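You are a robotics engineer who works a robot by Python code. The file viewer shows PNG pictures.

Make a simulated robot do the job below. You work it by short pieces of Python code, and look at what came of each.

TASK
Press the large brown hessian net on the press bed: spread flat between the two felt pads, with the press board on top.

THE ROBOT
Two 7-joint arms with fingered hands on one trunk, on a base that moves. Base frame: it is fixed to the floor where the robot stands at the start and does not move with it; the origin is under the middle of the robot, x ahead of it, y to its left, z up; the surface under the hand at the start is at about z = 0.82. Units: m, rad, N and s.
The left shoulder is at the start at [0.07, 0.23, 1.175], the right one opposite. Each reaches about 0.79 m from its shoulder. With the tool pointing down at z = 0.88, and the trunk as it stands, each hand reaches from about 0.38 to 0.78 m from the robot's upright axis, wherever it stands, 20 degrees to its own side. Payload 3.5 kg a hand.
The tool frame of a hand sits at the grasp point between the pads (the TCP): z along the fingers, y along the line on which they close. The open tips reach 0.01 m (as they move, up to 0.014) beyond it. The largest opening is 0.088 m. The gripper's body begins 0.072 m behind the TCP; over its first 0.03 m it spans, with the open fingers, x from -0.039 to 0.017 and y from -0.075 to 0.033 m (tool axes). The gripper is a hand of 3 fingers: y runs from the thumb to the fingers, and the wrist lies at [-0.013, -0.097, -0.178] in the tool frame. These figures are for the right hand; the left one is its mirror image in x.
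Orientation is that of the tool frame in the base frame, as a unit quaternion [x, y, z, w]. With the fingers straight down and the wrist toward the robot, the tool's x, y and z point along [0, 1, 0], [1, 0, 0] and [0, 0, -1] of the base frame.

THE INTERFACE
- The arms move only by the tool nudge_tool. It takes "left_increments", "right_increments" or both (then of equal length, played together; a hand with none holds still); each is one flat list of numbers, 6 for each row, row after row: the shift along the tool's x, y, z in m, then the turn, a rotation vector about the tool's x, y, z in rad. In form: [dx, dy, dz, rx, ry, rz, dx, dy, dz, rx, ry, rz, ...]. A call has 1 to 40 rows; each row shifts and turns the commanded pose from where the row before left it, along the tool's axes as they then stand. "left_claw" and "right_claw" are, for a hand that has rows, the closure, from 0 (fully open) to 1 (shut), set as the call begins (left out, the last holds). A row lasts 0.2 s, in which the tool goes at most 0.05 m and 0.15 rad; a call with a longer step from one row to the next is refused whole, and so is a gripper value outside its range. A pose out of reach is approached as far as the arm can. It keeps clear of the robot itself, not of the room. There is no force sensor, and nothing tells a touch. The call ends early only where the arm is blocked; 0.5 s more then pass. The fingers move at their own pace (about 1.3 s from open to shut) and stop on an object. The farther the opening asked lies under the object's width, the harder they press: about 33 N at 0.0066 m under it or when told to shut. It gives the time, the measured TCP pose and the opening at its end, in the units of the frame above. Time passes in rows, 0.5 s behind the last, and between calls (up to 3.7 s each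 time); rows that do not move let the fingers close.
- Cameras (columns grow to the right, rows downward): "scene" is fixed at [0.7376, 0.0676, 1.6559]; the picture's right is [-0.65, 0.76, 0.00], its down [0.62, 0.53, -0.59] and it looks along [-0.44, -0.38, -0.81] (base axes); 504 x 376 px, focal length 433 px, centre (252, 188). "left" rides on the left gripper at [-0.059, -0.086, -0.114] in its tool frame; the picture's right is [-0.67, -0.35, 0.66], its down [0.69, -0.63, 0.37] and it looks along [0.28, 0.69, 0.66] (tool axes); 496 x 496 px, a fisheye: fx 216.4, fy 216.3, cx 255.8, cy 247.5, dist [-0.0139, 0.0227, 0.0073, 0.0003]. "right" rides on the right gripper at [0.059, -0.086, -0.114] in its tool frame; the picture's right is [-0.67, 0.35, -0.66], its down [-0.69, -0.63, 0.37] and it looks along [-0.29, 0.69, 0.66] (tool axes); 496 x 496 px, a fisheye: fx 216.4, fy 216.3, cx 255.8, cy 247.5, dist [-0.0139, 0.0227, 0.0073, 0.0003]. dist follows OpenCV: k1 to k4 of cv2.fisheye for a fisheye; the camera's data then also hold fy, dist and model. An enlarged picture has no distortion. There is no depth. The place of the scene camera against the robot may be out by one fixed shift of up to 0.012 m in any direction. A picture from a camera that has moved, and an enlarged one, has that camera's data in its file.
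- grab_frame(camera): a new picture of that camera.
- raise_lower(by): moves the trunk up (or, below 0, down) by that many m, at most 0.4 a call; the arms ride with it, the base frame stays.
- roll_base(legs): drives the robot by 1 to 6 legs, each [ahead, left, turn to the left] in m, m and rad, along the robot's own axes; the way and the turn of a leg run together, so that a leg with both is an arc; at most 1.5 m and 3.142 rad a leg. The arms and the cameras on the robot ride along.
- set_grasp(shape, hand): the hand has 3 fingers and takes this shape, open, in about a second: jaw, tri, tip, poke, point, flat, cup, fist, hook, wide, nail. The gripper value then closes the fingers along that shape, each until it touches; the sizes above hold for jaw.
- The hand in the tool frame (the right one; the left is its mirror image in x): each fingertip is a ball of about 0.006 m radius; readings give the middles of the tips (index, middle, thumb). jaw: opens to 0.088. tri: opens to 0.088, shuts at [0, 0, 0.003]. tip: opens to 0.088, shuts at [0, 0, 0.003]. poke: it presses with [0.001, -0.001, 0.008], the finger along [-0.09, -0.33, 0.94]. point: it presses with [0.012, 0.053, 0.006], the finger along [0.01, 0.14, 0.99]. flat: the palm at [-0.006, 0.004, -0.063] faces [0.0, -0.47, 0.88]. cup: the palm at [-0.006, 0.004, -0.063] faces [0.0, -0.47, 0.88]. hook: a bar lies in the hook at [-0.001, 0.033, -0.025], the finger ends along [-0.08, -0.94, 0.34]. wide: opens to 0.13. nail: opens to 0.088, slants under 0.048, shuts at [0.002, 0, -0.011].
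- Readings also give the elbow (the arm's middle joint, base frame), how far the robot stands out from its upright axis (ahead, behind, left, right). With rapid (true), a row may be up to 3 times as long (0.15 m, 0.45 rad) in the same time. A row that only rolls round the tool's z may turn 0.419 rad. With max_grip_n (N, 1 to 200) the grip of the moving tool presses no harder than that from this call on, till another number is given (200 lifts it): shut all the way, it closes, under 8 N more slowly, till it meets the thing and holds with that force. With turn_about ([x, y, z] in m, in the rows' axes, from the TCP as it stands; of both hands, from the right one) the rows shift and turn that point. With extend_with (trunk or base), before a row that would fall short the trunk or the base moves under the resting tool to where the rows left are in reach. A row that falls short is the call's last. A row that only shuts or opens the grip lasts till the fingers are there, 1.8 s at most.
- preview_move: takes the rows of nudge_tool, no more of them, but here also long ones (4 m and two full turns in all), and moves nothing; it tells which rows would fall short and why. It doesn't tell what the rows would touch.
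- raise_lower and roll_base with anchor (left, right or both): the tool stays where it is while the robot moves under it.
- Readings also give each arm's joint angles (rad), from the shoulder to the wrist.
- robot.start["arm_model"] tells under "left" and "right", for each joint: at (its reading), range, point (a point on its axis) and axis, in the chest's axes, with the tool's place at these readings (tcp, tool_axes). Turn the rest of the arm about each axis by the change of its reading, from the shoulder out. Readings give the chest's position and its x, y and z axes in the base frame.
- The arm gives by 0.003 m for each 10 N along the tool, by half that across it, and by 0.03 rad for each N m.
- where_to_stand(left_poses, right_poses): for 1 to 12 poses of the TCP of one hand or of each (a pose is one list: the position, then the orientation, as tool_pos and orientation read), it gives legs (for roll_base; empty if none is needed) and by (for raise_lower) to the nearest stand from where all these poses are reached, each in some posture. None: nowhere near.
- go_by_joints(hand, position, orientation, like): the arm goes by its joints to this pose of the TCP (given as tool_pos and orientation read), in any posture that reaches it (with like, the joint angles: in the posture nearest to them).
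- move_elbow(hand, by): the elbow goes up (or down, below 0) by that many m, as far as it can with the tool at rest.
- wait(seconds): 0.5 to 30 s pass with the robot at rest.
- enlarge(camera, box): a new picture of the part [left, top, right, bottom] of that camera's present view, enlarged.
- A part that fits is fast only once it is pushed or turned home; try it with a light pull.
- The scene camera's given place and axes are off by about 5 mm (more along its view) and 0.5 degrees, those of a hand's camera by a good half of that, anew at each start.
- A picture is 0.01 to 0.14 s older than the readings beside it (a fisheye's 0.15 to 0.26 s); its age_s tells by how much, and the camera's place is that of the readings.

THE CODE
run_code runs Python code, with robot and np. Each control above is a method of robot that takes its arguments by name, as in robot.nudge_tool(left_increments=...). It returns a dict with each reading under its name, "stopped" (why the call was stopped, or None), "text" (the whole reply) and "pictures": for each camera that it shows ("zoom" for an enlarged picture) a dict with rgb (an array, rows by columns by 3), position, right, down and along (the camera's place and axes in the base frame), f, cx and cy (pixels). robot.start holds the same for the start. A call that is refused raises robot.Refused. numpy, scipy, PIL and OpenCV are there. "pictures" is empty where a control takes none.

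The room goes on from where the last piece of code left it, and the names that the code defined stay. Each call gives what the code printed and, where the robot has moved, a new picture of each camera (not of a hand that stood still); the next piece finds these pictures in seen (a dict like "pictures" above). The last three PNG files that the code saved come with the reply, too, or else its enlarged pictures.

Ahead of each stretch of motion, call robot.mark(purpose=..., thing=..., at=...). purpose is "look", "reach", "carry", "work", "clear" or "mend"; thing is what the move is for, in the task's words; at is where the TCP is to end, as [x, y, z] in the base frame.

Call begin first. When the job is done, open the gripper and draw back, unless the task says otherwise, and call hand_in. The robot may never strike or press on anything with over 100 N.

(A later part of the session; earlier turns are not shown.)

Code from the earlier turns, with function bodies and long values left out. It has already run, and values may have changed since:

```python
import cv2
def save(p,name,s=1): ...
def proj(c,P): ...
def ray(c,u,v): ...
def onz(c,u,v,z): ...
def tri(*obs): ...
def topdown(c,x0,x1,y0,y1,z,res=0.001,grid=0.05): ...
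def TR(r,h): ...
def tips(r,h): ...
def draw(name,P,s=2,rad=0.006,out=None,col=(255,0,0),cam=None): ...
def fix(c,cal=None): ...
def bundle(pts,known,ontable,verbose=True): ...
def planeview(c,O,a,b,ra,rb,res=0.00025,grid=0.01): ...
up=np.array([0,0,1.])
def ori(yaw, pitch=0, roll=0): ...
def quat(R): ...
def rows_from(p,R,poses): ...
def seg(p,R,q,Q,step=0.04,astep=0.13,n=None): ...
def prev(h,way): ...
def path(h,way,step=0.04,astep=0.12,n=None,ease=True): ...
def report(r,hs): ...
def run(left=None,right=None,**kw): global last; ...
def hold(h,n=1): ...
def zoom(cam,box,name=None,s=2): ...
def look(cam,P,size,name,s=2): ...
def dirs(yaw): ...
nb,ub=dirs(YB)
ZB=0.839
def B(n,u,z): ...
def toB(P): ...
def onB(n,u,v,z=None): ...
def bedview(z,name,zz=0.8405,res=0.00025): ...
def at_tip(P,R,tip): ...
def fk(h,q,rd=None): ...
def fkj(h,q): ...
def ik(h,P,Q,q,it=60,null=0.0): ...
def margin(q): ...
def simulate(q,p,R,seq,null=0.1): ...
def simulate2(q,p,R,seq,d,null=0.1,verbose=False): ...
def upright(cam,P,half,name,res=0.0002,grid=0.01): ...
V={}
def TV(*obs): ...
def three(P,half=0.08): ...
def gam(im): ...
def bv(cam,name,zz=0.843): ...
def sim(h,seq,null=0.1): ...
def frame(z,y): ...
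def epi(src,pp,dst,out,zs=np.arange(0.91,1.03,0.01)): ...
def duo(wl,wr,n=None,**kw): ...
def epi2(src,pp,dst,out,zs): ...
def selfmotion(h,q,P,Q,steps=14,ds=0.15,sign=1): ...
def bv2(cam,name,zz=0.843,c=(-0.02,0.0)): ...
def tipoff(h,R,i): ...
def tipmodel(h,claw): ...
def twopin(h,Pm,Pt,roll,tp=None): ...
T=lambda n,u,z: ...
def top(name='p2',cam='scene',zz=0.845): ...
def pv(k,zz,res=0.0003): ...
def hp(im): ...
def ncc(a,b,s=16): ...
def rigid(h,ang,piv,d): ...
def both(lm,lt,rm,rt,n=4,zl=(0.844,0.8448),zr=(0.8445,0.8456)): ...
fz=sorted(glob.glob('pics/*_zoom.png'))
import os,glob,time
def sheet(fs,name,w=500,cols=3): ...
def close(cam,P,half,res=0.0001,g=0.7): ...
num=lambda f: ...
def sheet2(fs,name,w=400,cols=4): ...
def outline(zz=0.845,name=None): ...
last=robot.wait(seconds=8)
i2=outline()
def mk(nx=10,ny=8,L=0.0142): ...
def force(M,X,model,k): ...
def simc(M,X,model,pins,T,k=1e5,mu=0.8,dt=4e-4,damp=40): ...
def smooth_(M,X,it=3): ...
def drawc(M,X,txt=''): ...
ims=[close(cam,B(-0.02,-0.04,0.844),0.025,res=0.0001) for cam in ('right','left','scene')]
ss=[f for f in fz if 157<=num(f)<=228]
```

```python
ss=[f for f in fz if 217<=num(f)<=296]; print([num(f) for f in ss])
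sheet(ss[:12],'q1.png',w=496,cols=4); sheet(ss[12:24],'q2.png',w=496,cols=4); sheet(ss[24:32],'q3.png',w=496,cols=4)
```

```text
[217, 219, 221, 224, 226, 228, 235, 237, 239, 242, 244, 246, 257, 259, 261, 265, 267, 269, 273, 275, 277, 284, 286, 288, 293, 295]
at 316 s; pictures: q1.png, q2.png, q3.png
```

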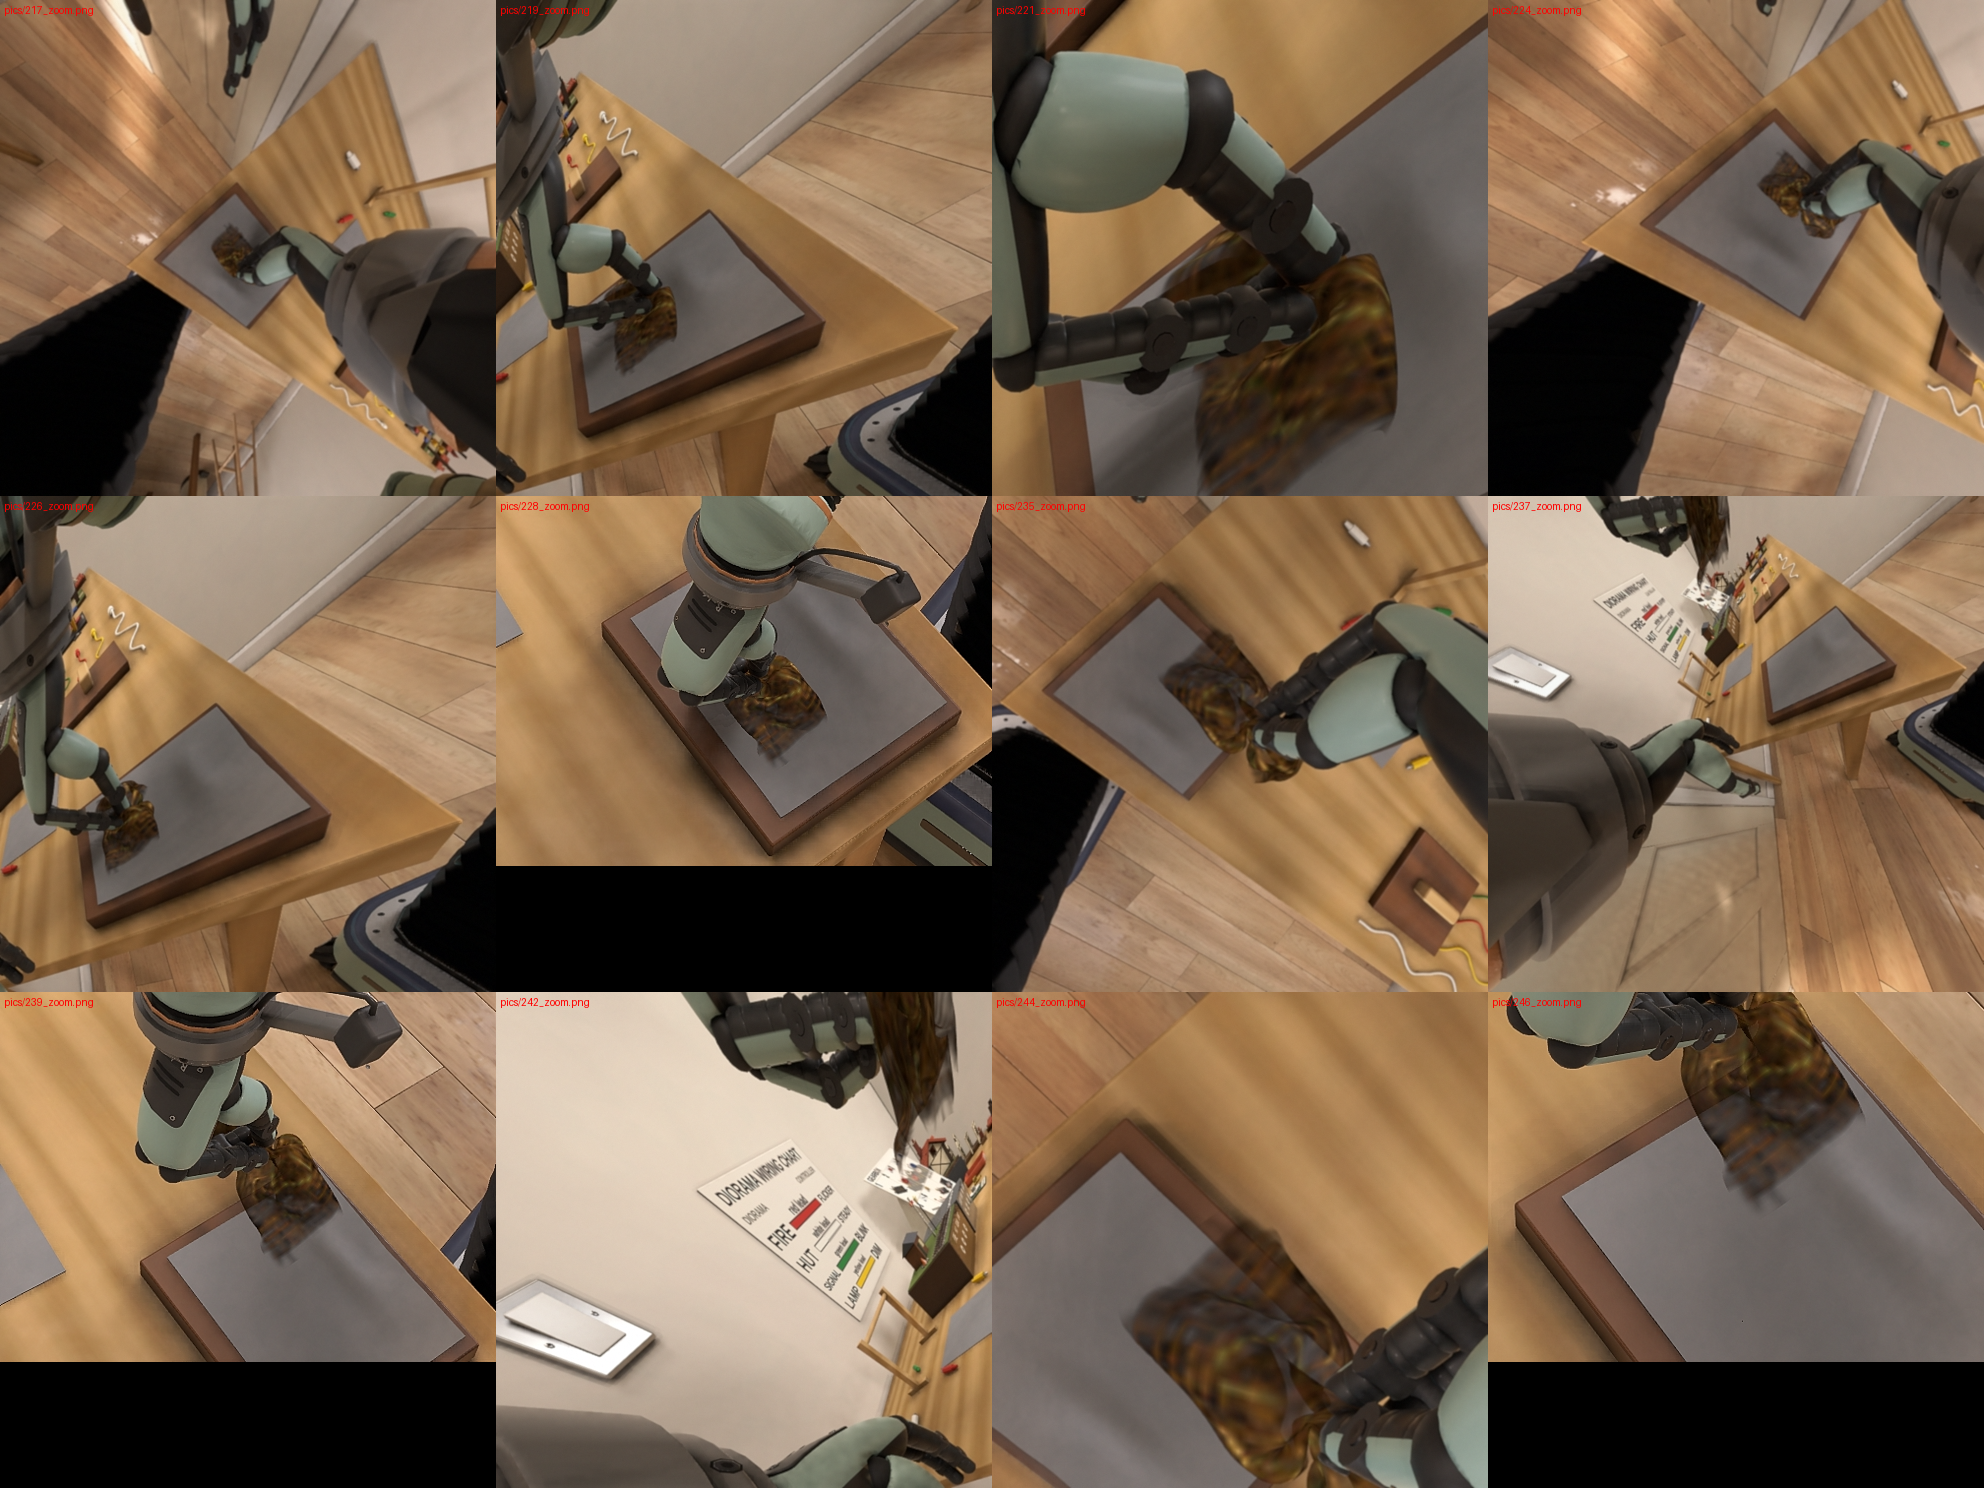

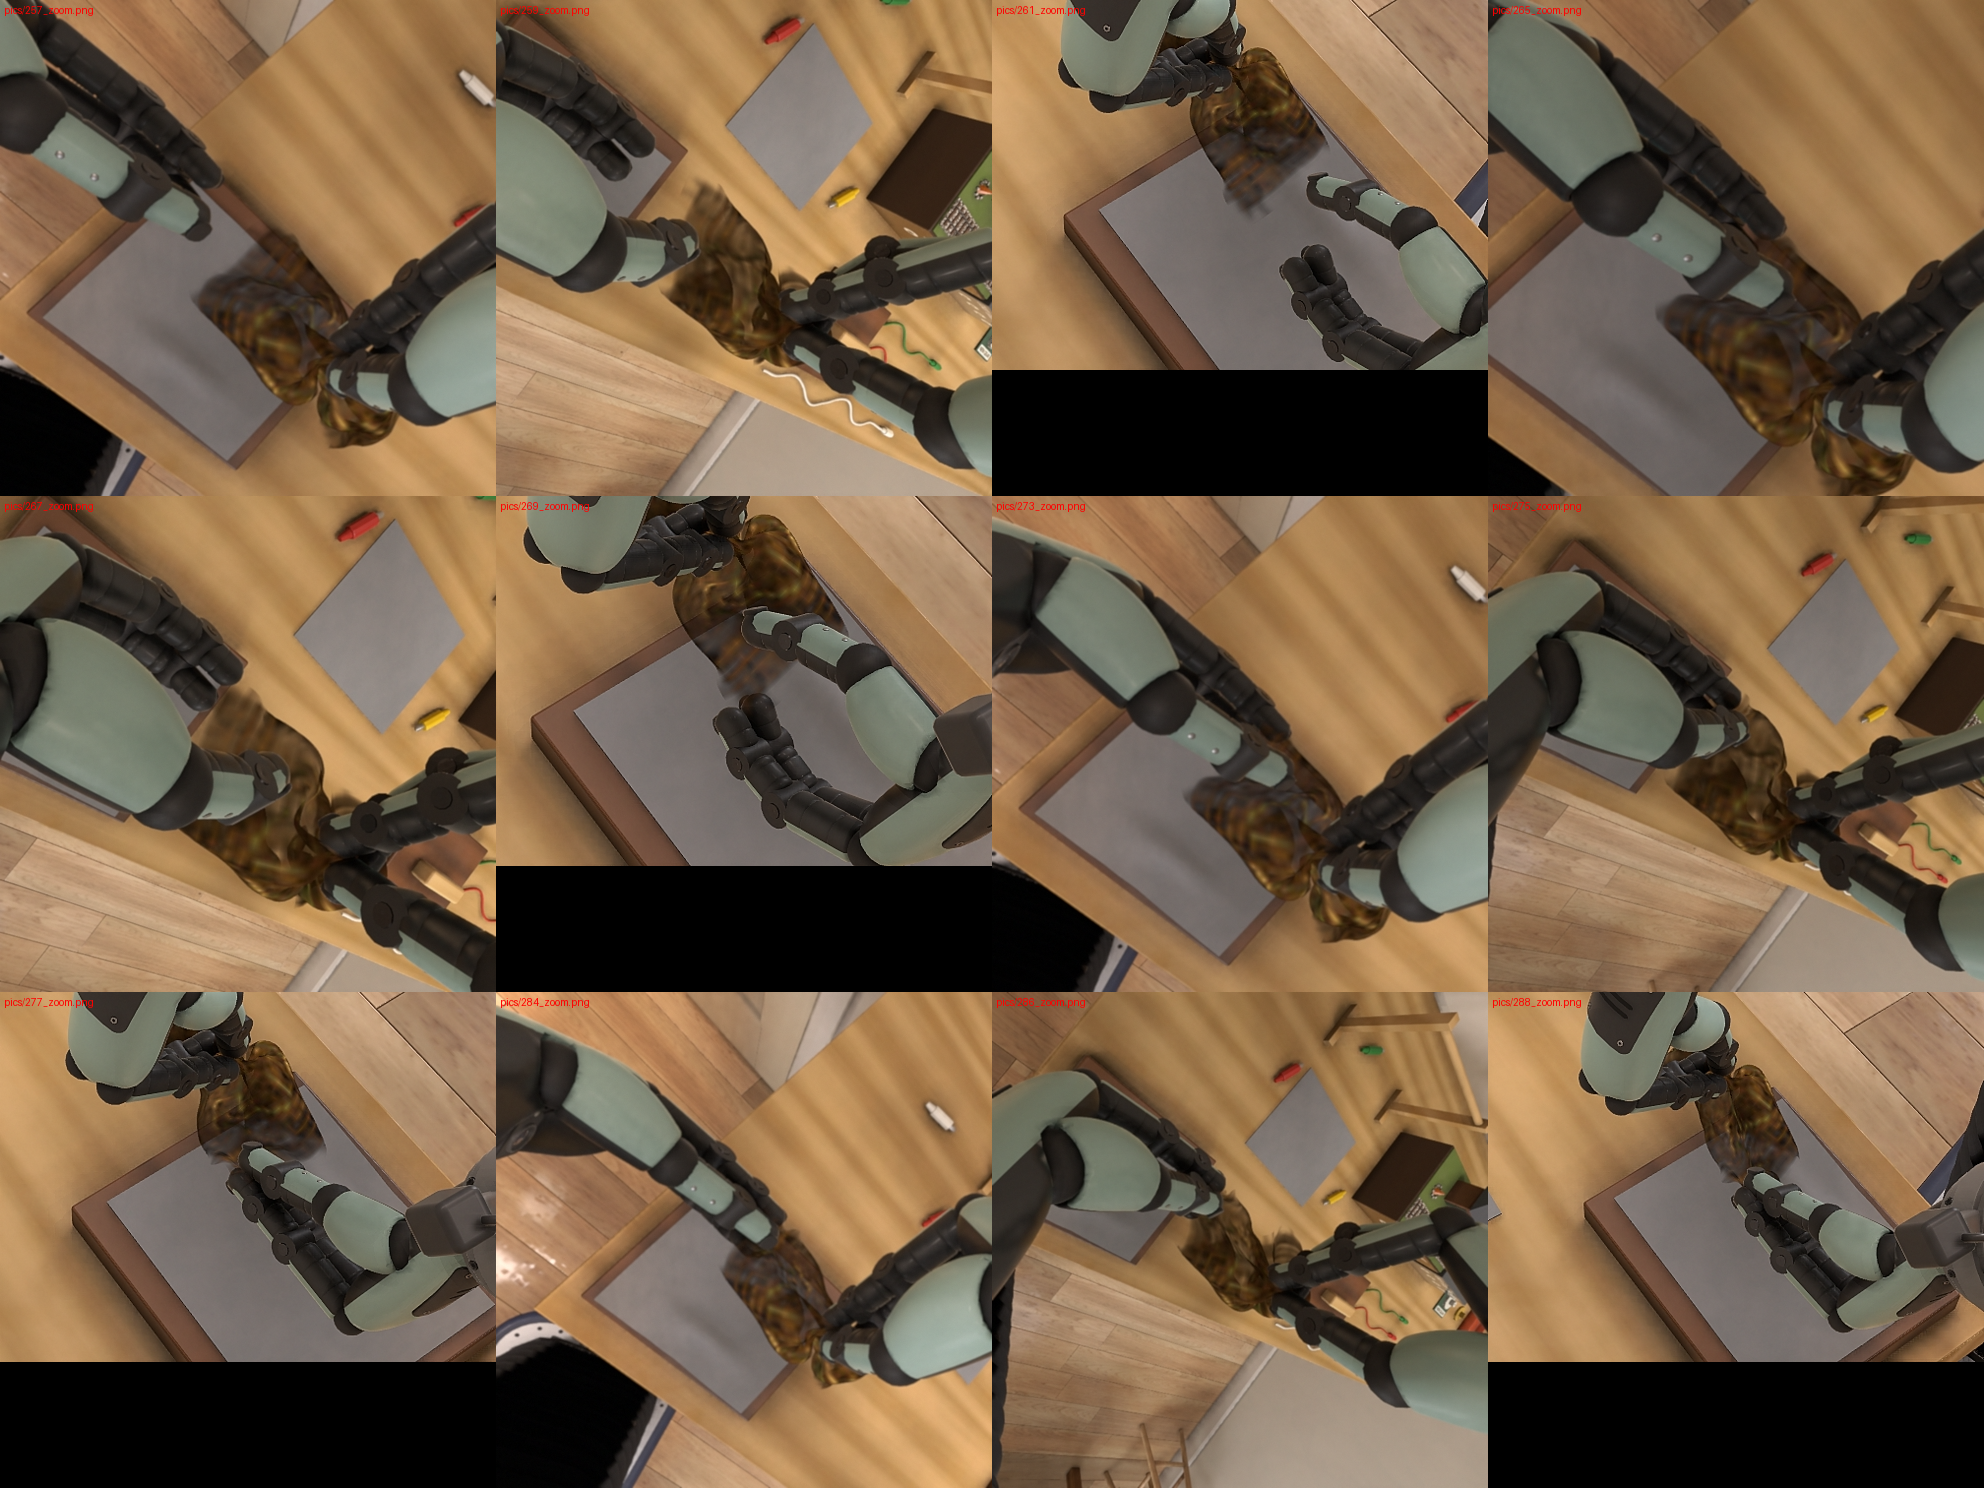

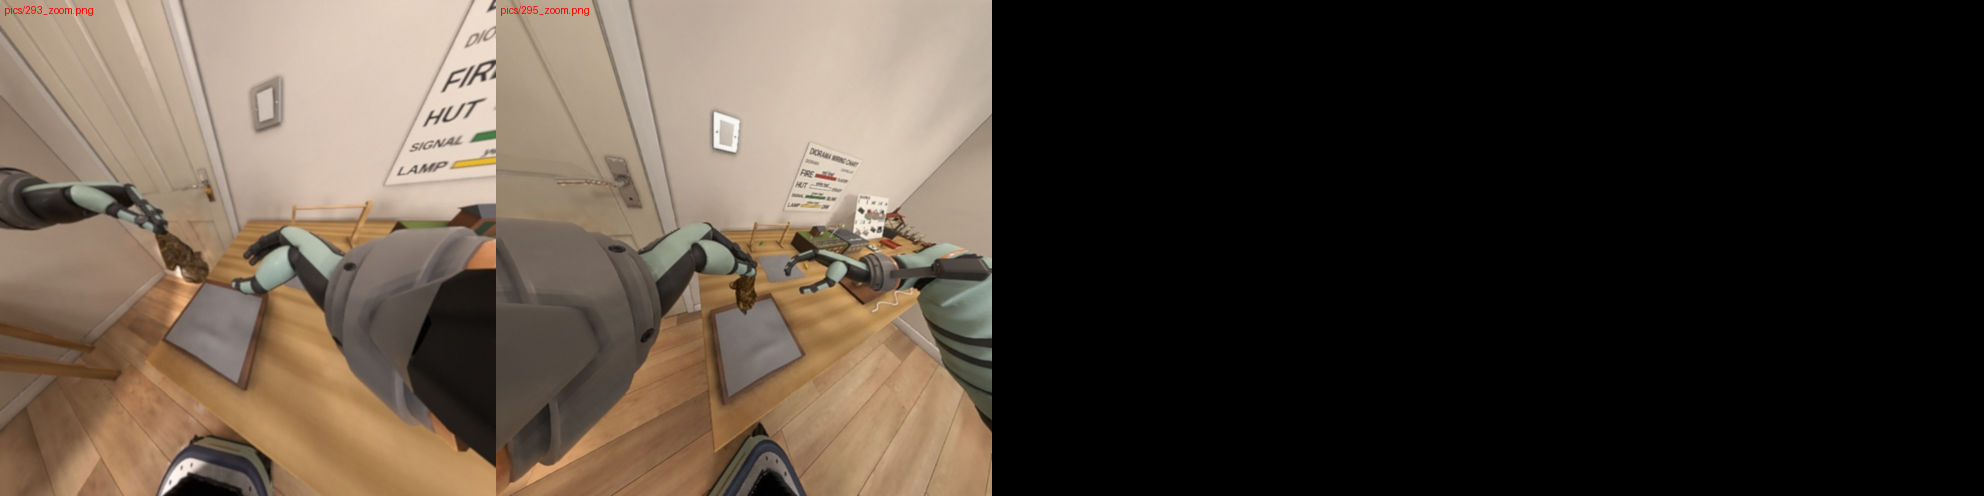

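```python
def poses2(lm,lt,rm,rt,zl,zr,rl=-36,rr=33):
    L,RL,cl,_=twopin('left',(*lm,zl[0]),(*lt,zl[1]),rl); P,RP,cr,_=twopin('right',(*rm,zr[0]),(*rt,zr[1]),rr)
    return (L,RL),(P,RP),max(cl,0),max(cr,0)
def show():
    print('L',[toB(t) for t in tips(last,'left')],'\nR',[toB(t) for t in tips(last,'right')])
a_,b_,cl,cr=poses2((0.048,0.059),(-0.038,0.057),(0.047,-0.052),(-0.039,-0.056),(0.8455,0.8463),(0.846,0.847))
robot.mark(purpose='clear',thing='large brown hessian net',at=list(map(float,b_[0]+0.016*up)))
pl,pr=duo([a_],[b_],n=3)
for dz,du_ in ((0.003,0),(0.008,0.001),(0.014,0.006),(0.018,0.012)):
    pl.append((a_[0]+dz*up+du_*ub,a_[1])); pr.append((b_[0]+dz*up-du_*ub,b_[1]))
run(left=pl,right=pr,left_claw=cl,right_claw=cr,max_grip_n=1); show()
i3=outline(); save(gam(np.hstack([i2,i3])),'q1.png')
```

```text
dist [0.118 0.112 0.107]
every row is in reach
t 318.4 stopped None chest [-0.0939, -0.0004, 1.1486]
left pos [ 0.3919 -0.0704  0.8689] err [-0.0015  0.0009  0.0005] rot err [-0.0032  0.0027  0.0008] w 0.0731
  tips tool [[-0.0051, 0.0421, 0.0035], [0.009, 0.042, 0.0028], [-0.0004, -0.0426, 0.0016]] 
  tips [[0.43, -0.089, 0.8719], [0.434, -0.0779, 0.8642], [0.3511, -0.0587, 0.865]] 
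  q [1.028, 0.567, -1.047, 1.719, -2.665, 0.876, -2.122] elbow [0.1989, 0.3317, 0.9963]
right pos [ 0.3595 -0.1983  0.8697] err [ 0.0007 -0.0004  0.0008] rot err [ 0.0021  0.0037 -0.0035] w 0.0766
  tips tool [[0.0048, 0.0449, 0.0032], [-0.0086, 0.0451, 0.0034], [0.0, -0.0423, 0.0025]] 
  tips [[0.4047, -0.1987, 0.8723], [0.4038, -0.2098, 0.8648], [0.318, -0.1912, 0.8651]] 
  q [0.215, 0.667, -0.147, 2.169, 1.025, -1.323, 1.264] elbow [0.0022, -0.4171, 0.9063]
L [array([0.0445, 0.0599, 0.8719]), array([0.0455, 0.0717, 0.8642]), array([-0.0396,  0.0691,  0.865 ])] 
R [array([ 0.048 , -0.0526,  0.8723]), array([ 0.05  , -0.0635,  0.8648]), array([-0.0378, -0.0675,  0.8651])]
n extents at u=30,15,0,-15,-30: [(np.float64(0.0468), np.float64(-0.058)), (np.float64(0.0464), np.float64(-0.0292)), (np.float64(0.0478), np.float64(-0.0306)), (np.float64(0.048), np.float64(-0.024)), (np.float64(0.0476), np.float64(-0.0262))]
u extents at n=20,5,-10: [(np.float64(0.0556), np.float64(-0.0468)), (np.float64(0.0612), np.float64(-0.0476)), (np.float64(0.068), np.float64(-0.0492))]
at 318 s; pictures: scene, right, left, q1.png
```

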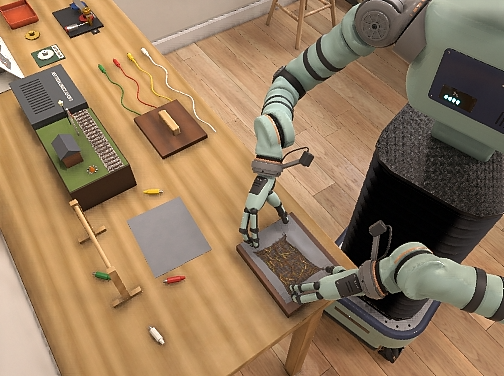

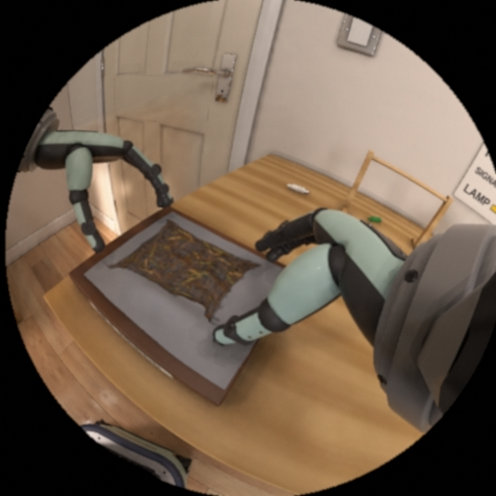

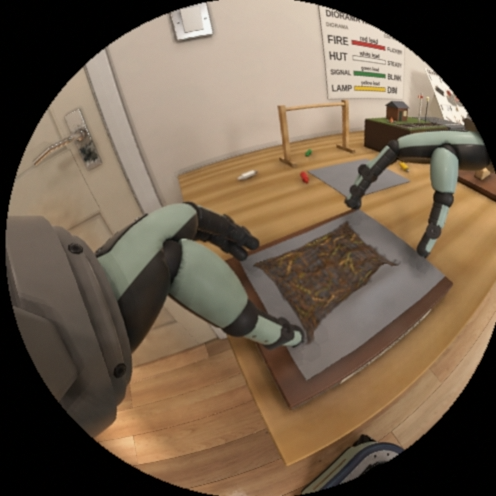

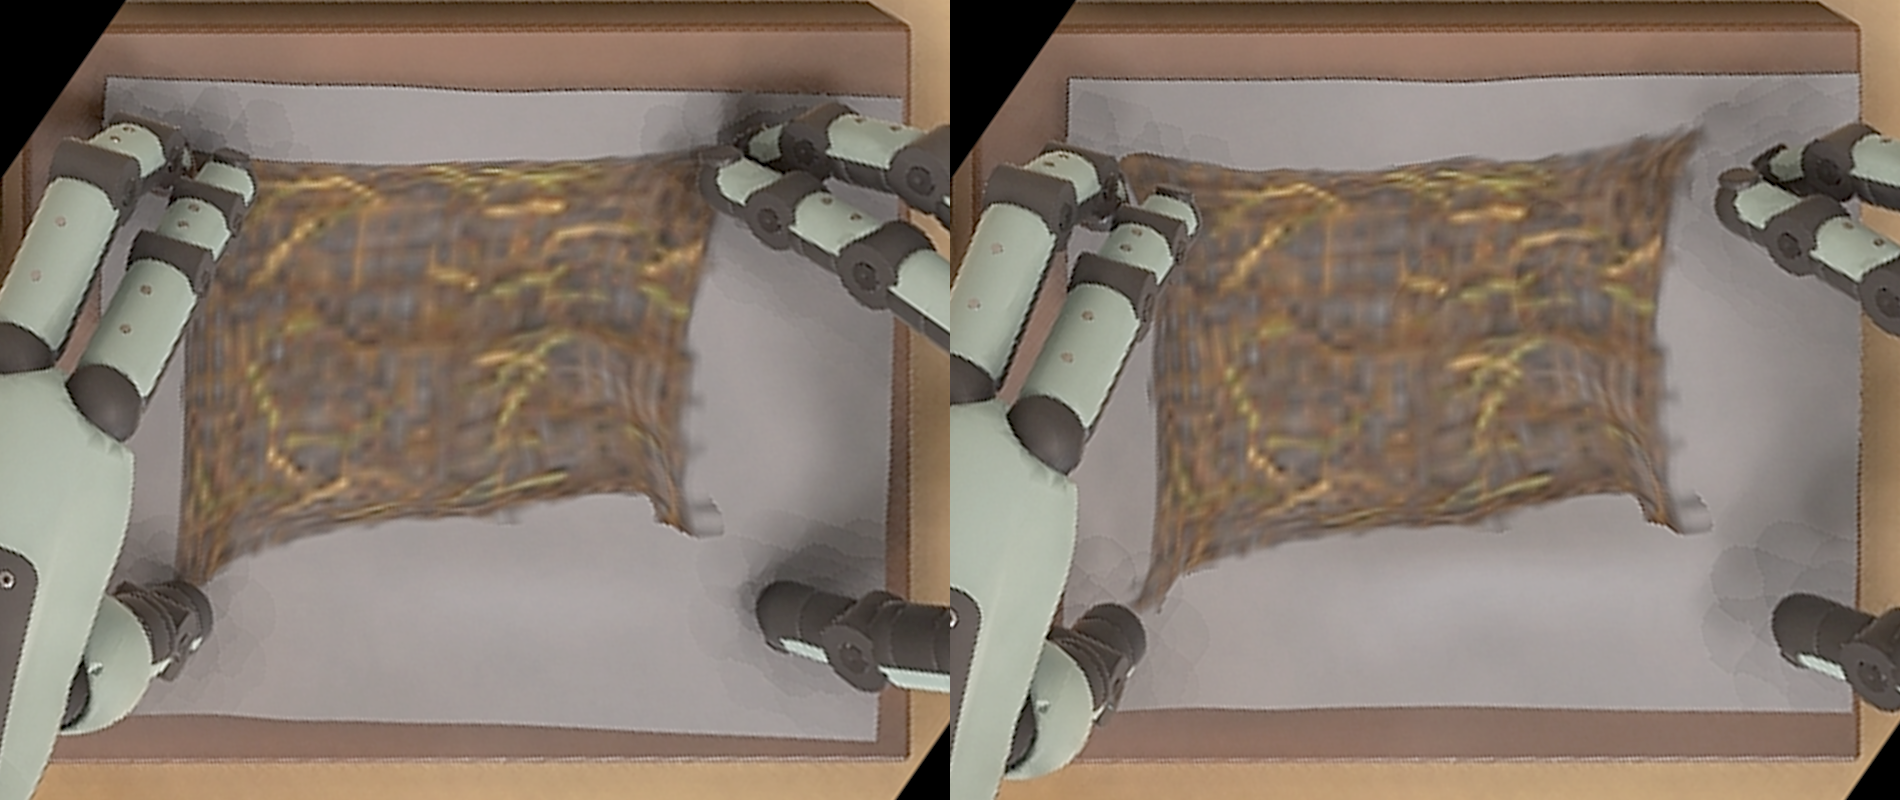

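```python
def topim(cam='scene',zz=0.844,res=0.0002,grid=0.01):
    z=look(cam,B(0,0,ZB),0.2 if cam=='scene' else 0.22,None)
    return gam(planeview(fix(z),B(0,0,zz),-ub,-nb,(-0.08,0.08),(-0.07,0.06),res=res,grid=grid))
save(topim('scene',res=0.00016),'q1.png'); save(topim('right',res=0.00016),'q2.png'); save(topim('left',res=0.00016),'q3.png')
```

```text
at 318 s; pictures: q1.png, q2.png, q3.png
```

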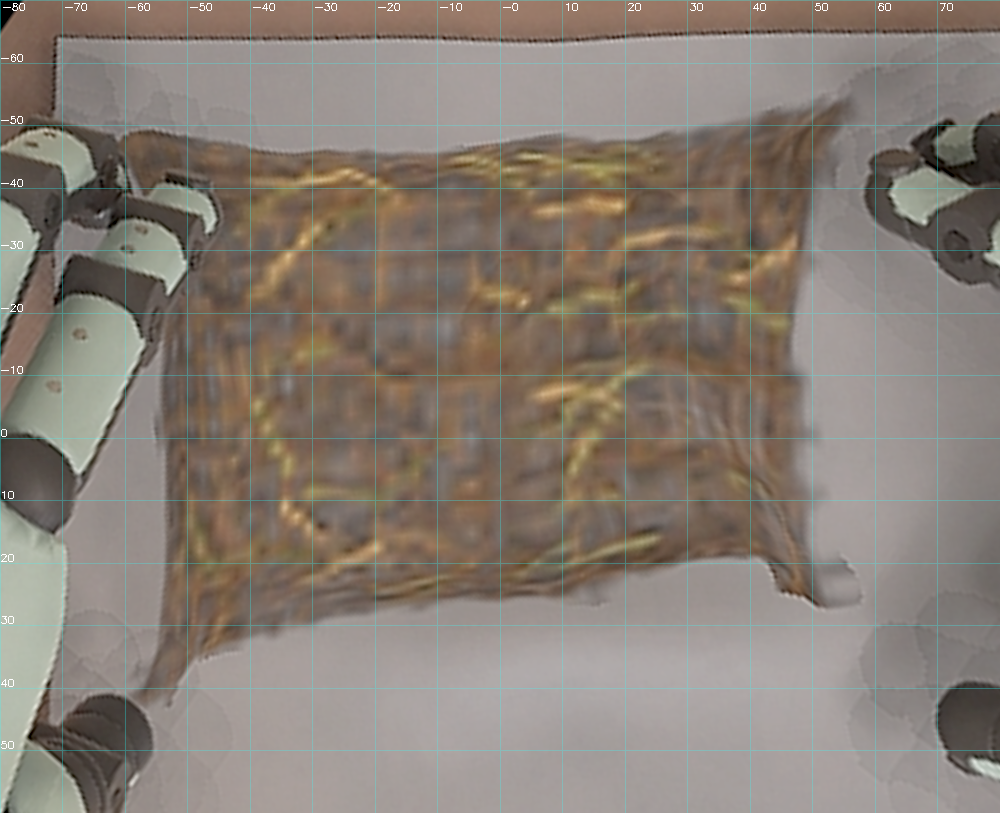

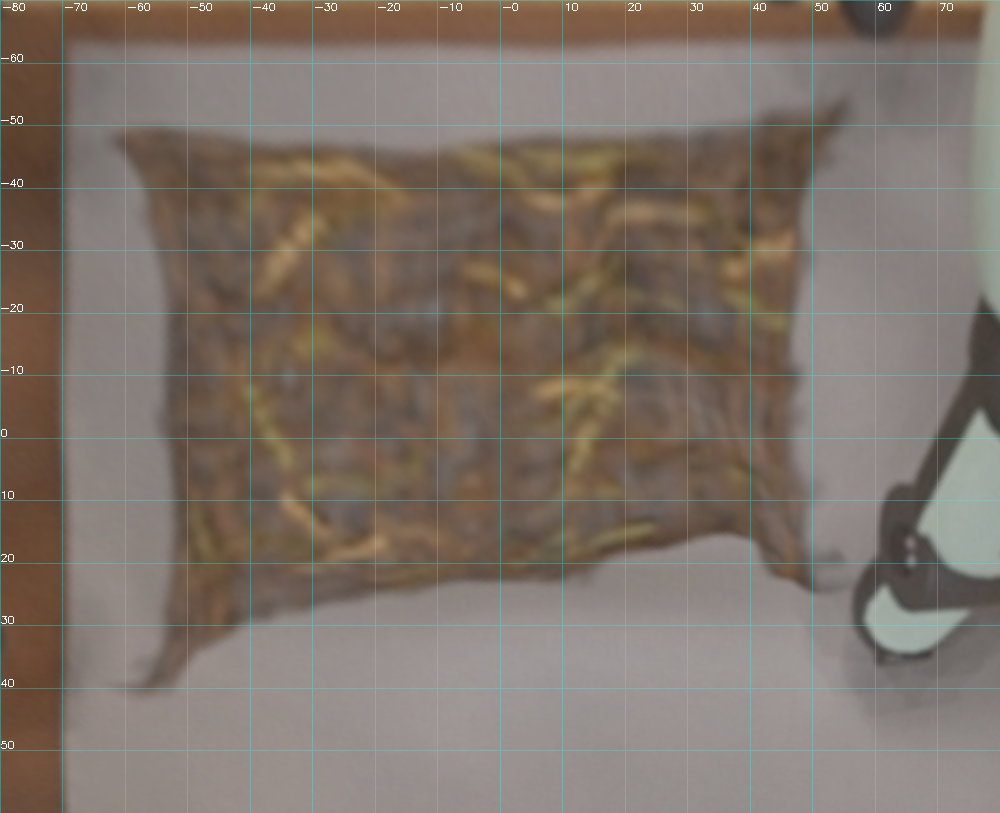

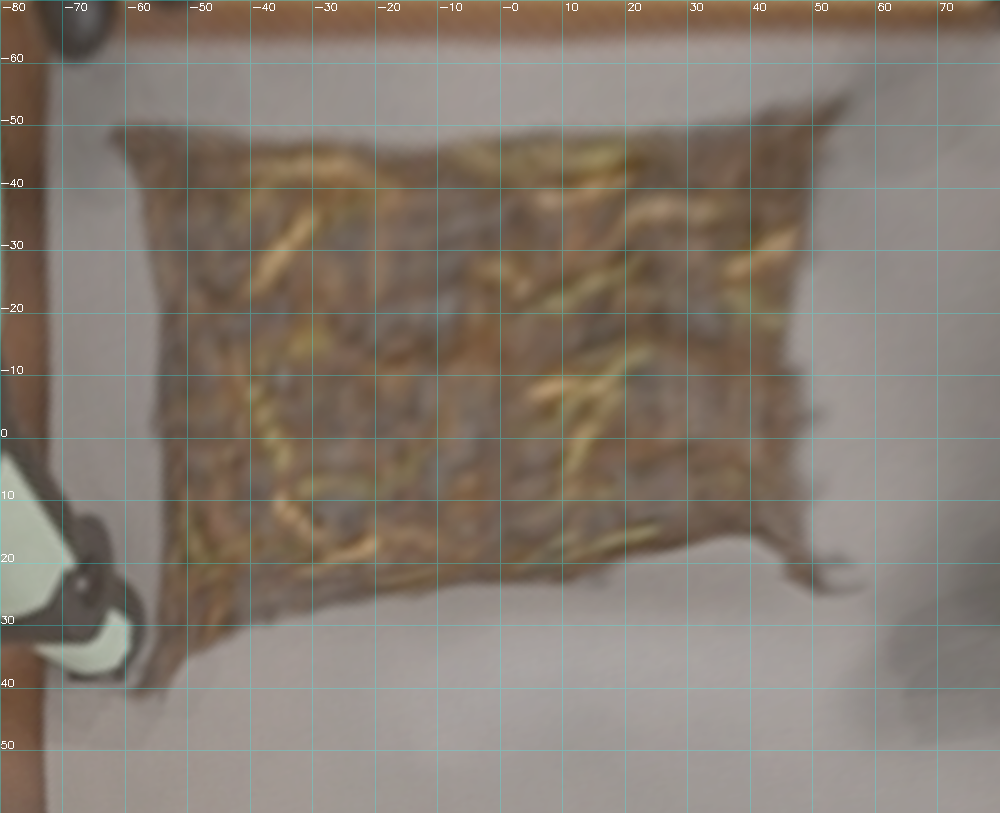

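```python
TG=dict(lm=np.array([0.0468,0.0590]),lt=np.array([-0.0385,0.0550]),rm=np.array([0.0515,-0.0528]),rt=np.array([-0.0248,-0.0498]))
OFF=dict(lm=np.array([-0.0025,0.0007]),lt=np.array([-0.0016,0.0]),rm=np.array([0.003,0.0005]),rt=np.array([0.0012,0.0005]))
def meas():
    l=tips(last,'left'); r=tips(last,'right'); return dict(lm=toB(l[1]),lt=toB(l[2]),rm=toB(r[1]),rt=toB(r[2]))
def go4(T,zl,zr,n=4,extra=0,**kw):
    global CUR
    a_,b_,cl,cr=poses2(*[tuple(T[k]) for k in ('lm','lt','rm','rt')],zl,zr,**kw); pl,pr=duo([a_],[b_],n=n); print('claw',cl,cr)
    run(left=pl+[pl[-1]]*extra,right=pr+[pr[-1]]*extra,left_claw=cl,right_claw=cr,max_grip_n=1); CUR={k:np.array(v) for k,v in T.items()}
    m=meas(); print(m); d=lambda a,b:round(float(np.linalg.norm((m[a]-m[b])[:2])),4)
    print('far',d('lm','rm'),'near',d('lt','rt'),'left',d('lm','lt'),'right',d('rm','rt'),'diag',d('lm','rt'),d('lt','rm')); return m
robot.mark(purpose='mend',thing='large brown hessian net',at=list(map(float,B(0.013,-0.05,0.858))))
m=go4({k:TG[k]-OFF[k] for k in TG},(0.8535,0.8535),(0.8535,0.854),n=4)
print({k:np.round(m[k][:2]-TG[k],4) for k in TG})
```

```text
dist [0.126 0.115 0.108 0.104]
every row is in reach
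claw 0.1665576089365061 0.3044508331487096
t 319.6 stopped None chest [-0.0939, -0.0004, 1.1486]
left pos [ 0.3893 -0.084   0.8579] err [-0.0019  0.0005 -0.0001] rot err [-0.0028  0.0054 -0.0019] w 0.0731
  tips tool [[-0.0051, 0.0421, 0.0035], [0.009, 0.042, 0.0028], [0.0002, -0.0427, 0.0033]] 
  tips [[0.4276, -0.1022, 0.8612], [0.4315, -0.091, 0.8534], [0.3482, -0.0734, 0.852]] 
  q [1.012, 0.517, -1.058, 1.691, -2.74, 0.878, -2.087] elbow [0.2016, 0.3191, 0.9844]
right pos [ 0.3709 -0.1871  0.8561] err [ 0.0014 -0.001  -0.0022] rot err [ 0.0014  0.002  -0.0003] w 0.0641
  tips tool [[0.005, 0.0395, 0.0043], [-0.0087, 0.0369, 0.0027], [0.0003, -0.0379, 0.0013]] 
  tips [[0.4109, -0.1887, 0.8581], [0.4062, -0.2004, 0.8518], [0.3342, -0.1785, 0.8524]] 
  q [0.225, 0.583, -0.185, 2.143, 0.878, -1.33, 1.316] elbow [0.0077, -0.3997, 0.8912]
{'lm': array([0.0464, 0.0584, 0.8534]), 'lt': array([-0.0386,  0.0542,  0.852 ]), 'rm': array([ 0.0499, -0.0538,  0.8518]), 'rt': array([-0.0254, -0.051 ,  0.8524])}
far 0.1123 near 0.1061 left 0.0851 right 0.0754 diag 0.1309 0.1397
{'lm': array([-0.0004, -0.0006]), 'lt': array([-0.0001, -0.0008]), 'rm': array([-0.0016, -0.001 ]), 'rt': array([-0.0006, -0.0012])}
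at 320 s; pictures: scene, right, left
```

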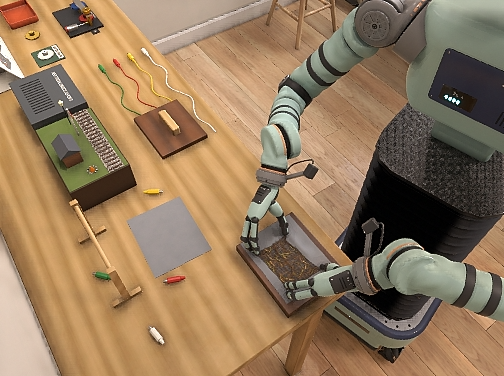

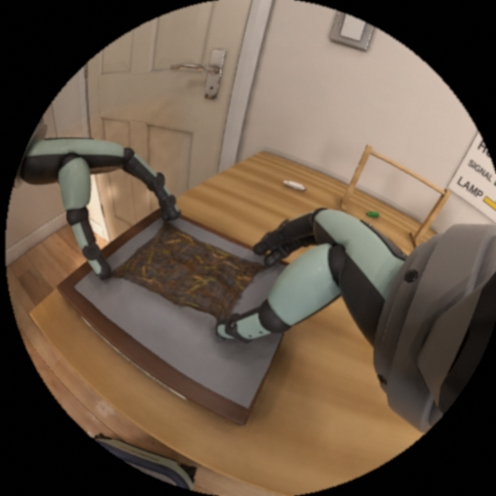

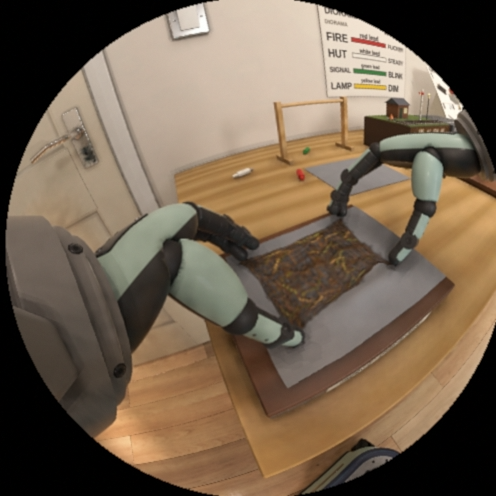

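```python
def corners4(half=0.016):
    m=meas(); rows=[]
    for cam in ('right','left','scene'):
        row=[]
        for k in ('lm','lt','rm','rt'):
            P=B(m[k][0],m[k][1],0.844); im=upright(cam,P,half,'tmp',res=half/190).copy(); c=V['tmp']
            for zz,col in ((0.8425,(0,255,255)),(m[k][2],(255,0,0))):
                q=proj(c,B(m[k][0],m[k][1],zz)); cv2.circle(im,(int(q[0]),int(q[1])),3,col,1)
            cv2.putText(im,cam+' '+k,(3,14),0,0.5,(255,255,0),1); row.append(im[:379,:379])
        rows.append(np.hstack(row))
    os.remove('tmp.png'); save(np.vstack(rows),'q1.png')
corners4()
```

```text
at 320 s; pictures: q1.png
```

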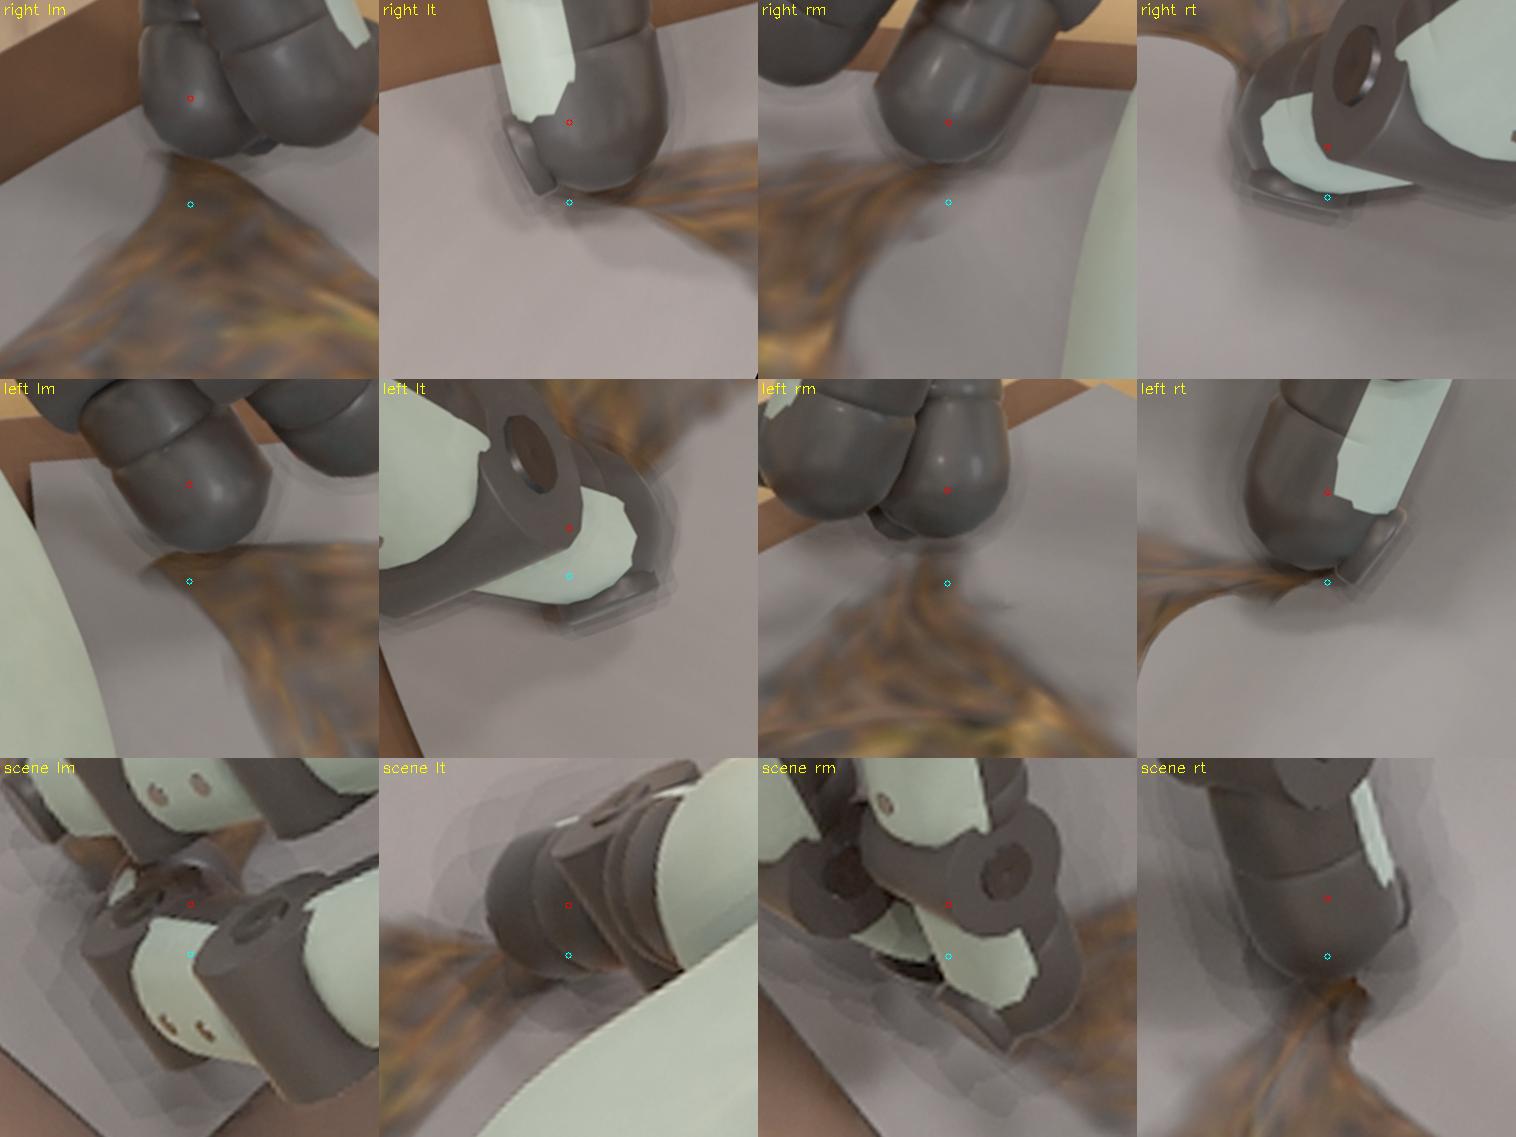

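```python
T=dict(CUR); T['lt']=T['lt']+[0.002,-0.0005]; T['lm']=T['lm']+[0.0003,0.0]; T['rt']=T['rt']+[0.002,0.0022]; T['rm']=T['rm']+[0.001,0.0012]
robot.mark(purpose='work',thing='large brown hessian net',at=list(map(float,B(0.013,-0.05,0.849))))
m=go4(T,(0.844,0.8448),(0.845,0.8455),n=4)
corners4(); save(topim('scene',res=0.00016),'q2.png')
```

```text
dist [0.103 0.103 0.102 0.102]
every row is in reach
claw 0.1862669593913656 0.3156796351392108
t 320.9 stopped None chest [-0.0962, -0.0001, 1.1491]
left pos [ 0.3898 -0.0829  0.8522] err [-0.0025  0.0022  0.0033] rot err [-0.0044 -0.0072  0.0023] w 0.0722
  tips tool [[-0.0047, 0.0407, 0.0037], [0.009, 0.042, 0.0028], [-0.0014, -0.0439, 0.0031]] 
  tips [[0.427, -0.1001, 0.8551], [0.4321, -0.0895, 0.8479], [0.3471, -0.0734, 0.8471]] 
  q [1.004, 0.508, -1.059, 1.672, -2.747, 0.867, -2.082] elbow [0.1992, 0.3172, 0.9849]
right pos [ 0.3711 -0.1855  0.8539] err [-0.0003 -0.0006  0.0041] rot err [ 0.0094 -0.001   0.0072] w 0.0604
  tips tool [[0.0046, 0.0375, 0.0032], [-0.0087, 0.0358, 0.0025], [0.0013, -0.0363, 0.003]] 
  tips [[0.4088, -0.1879, 0.8566], [0.4053, -0.1988, 0.8497], [0.3364, -0.1753, 0.8494]] 
  q [0.216, 0.572, -0.188, 2.128, 0.859, -1.3, 1.304] elbow [0.0013, -0.3923, 0.8899]
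{'lm': array([0.0466, 0.06  , 0.8479]), 'lt': array([-0.0397,  0.0539,  0.8471]), 'rm': array([ 0.0486, -0.0525,  0.8497]), 'rt': array([-0.024 , -0.0474,  0.8494])}
far 0.1125 near 0.1025 left 0.0865 right 0.0728 diag 0.1285 0.1383
at 321 s; pictures: scene, right, left, q1.png, q2.png
```

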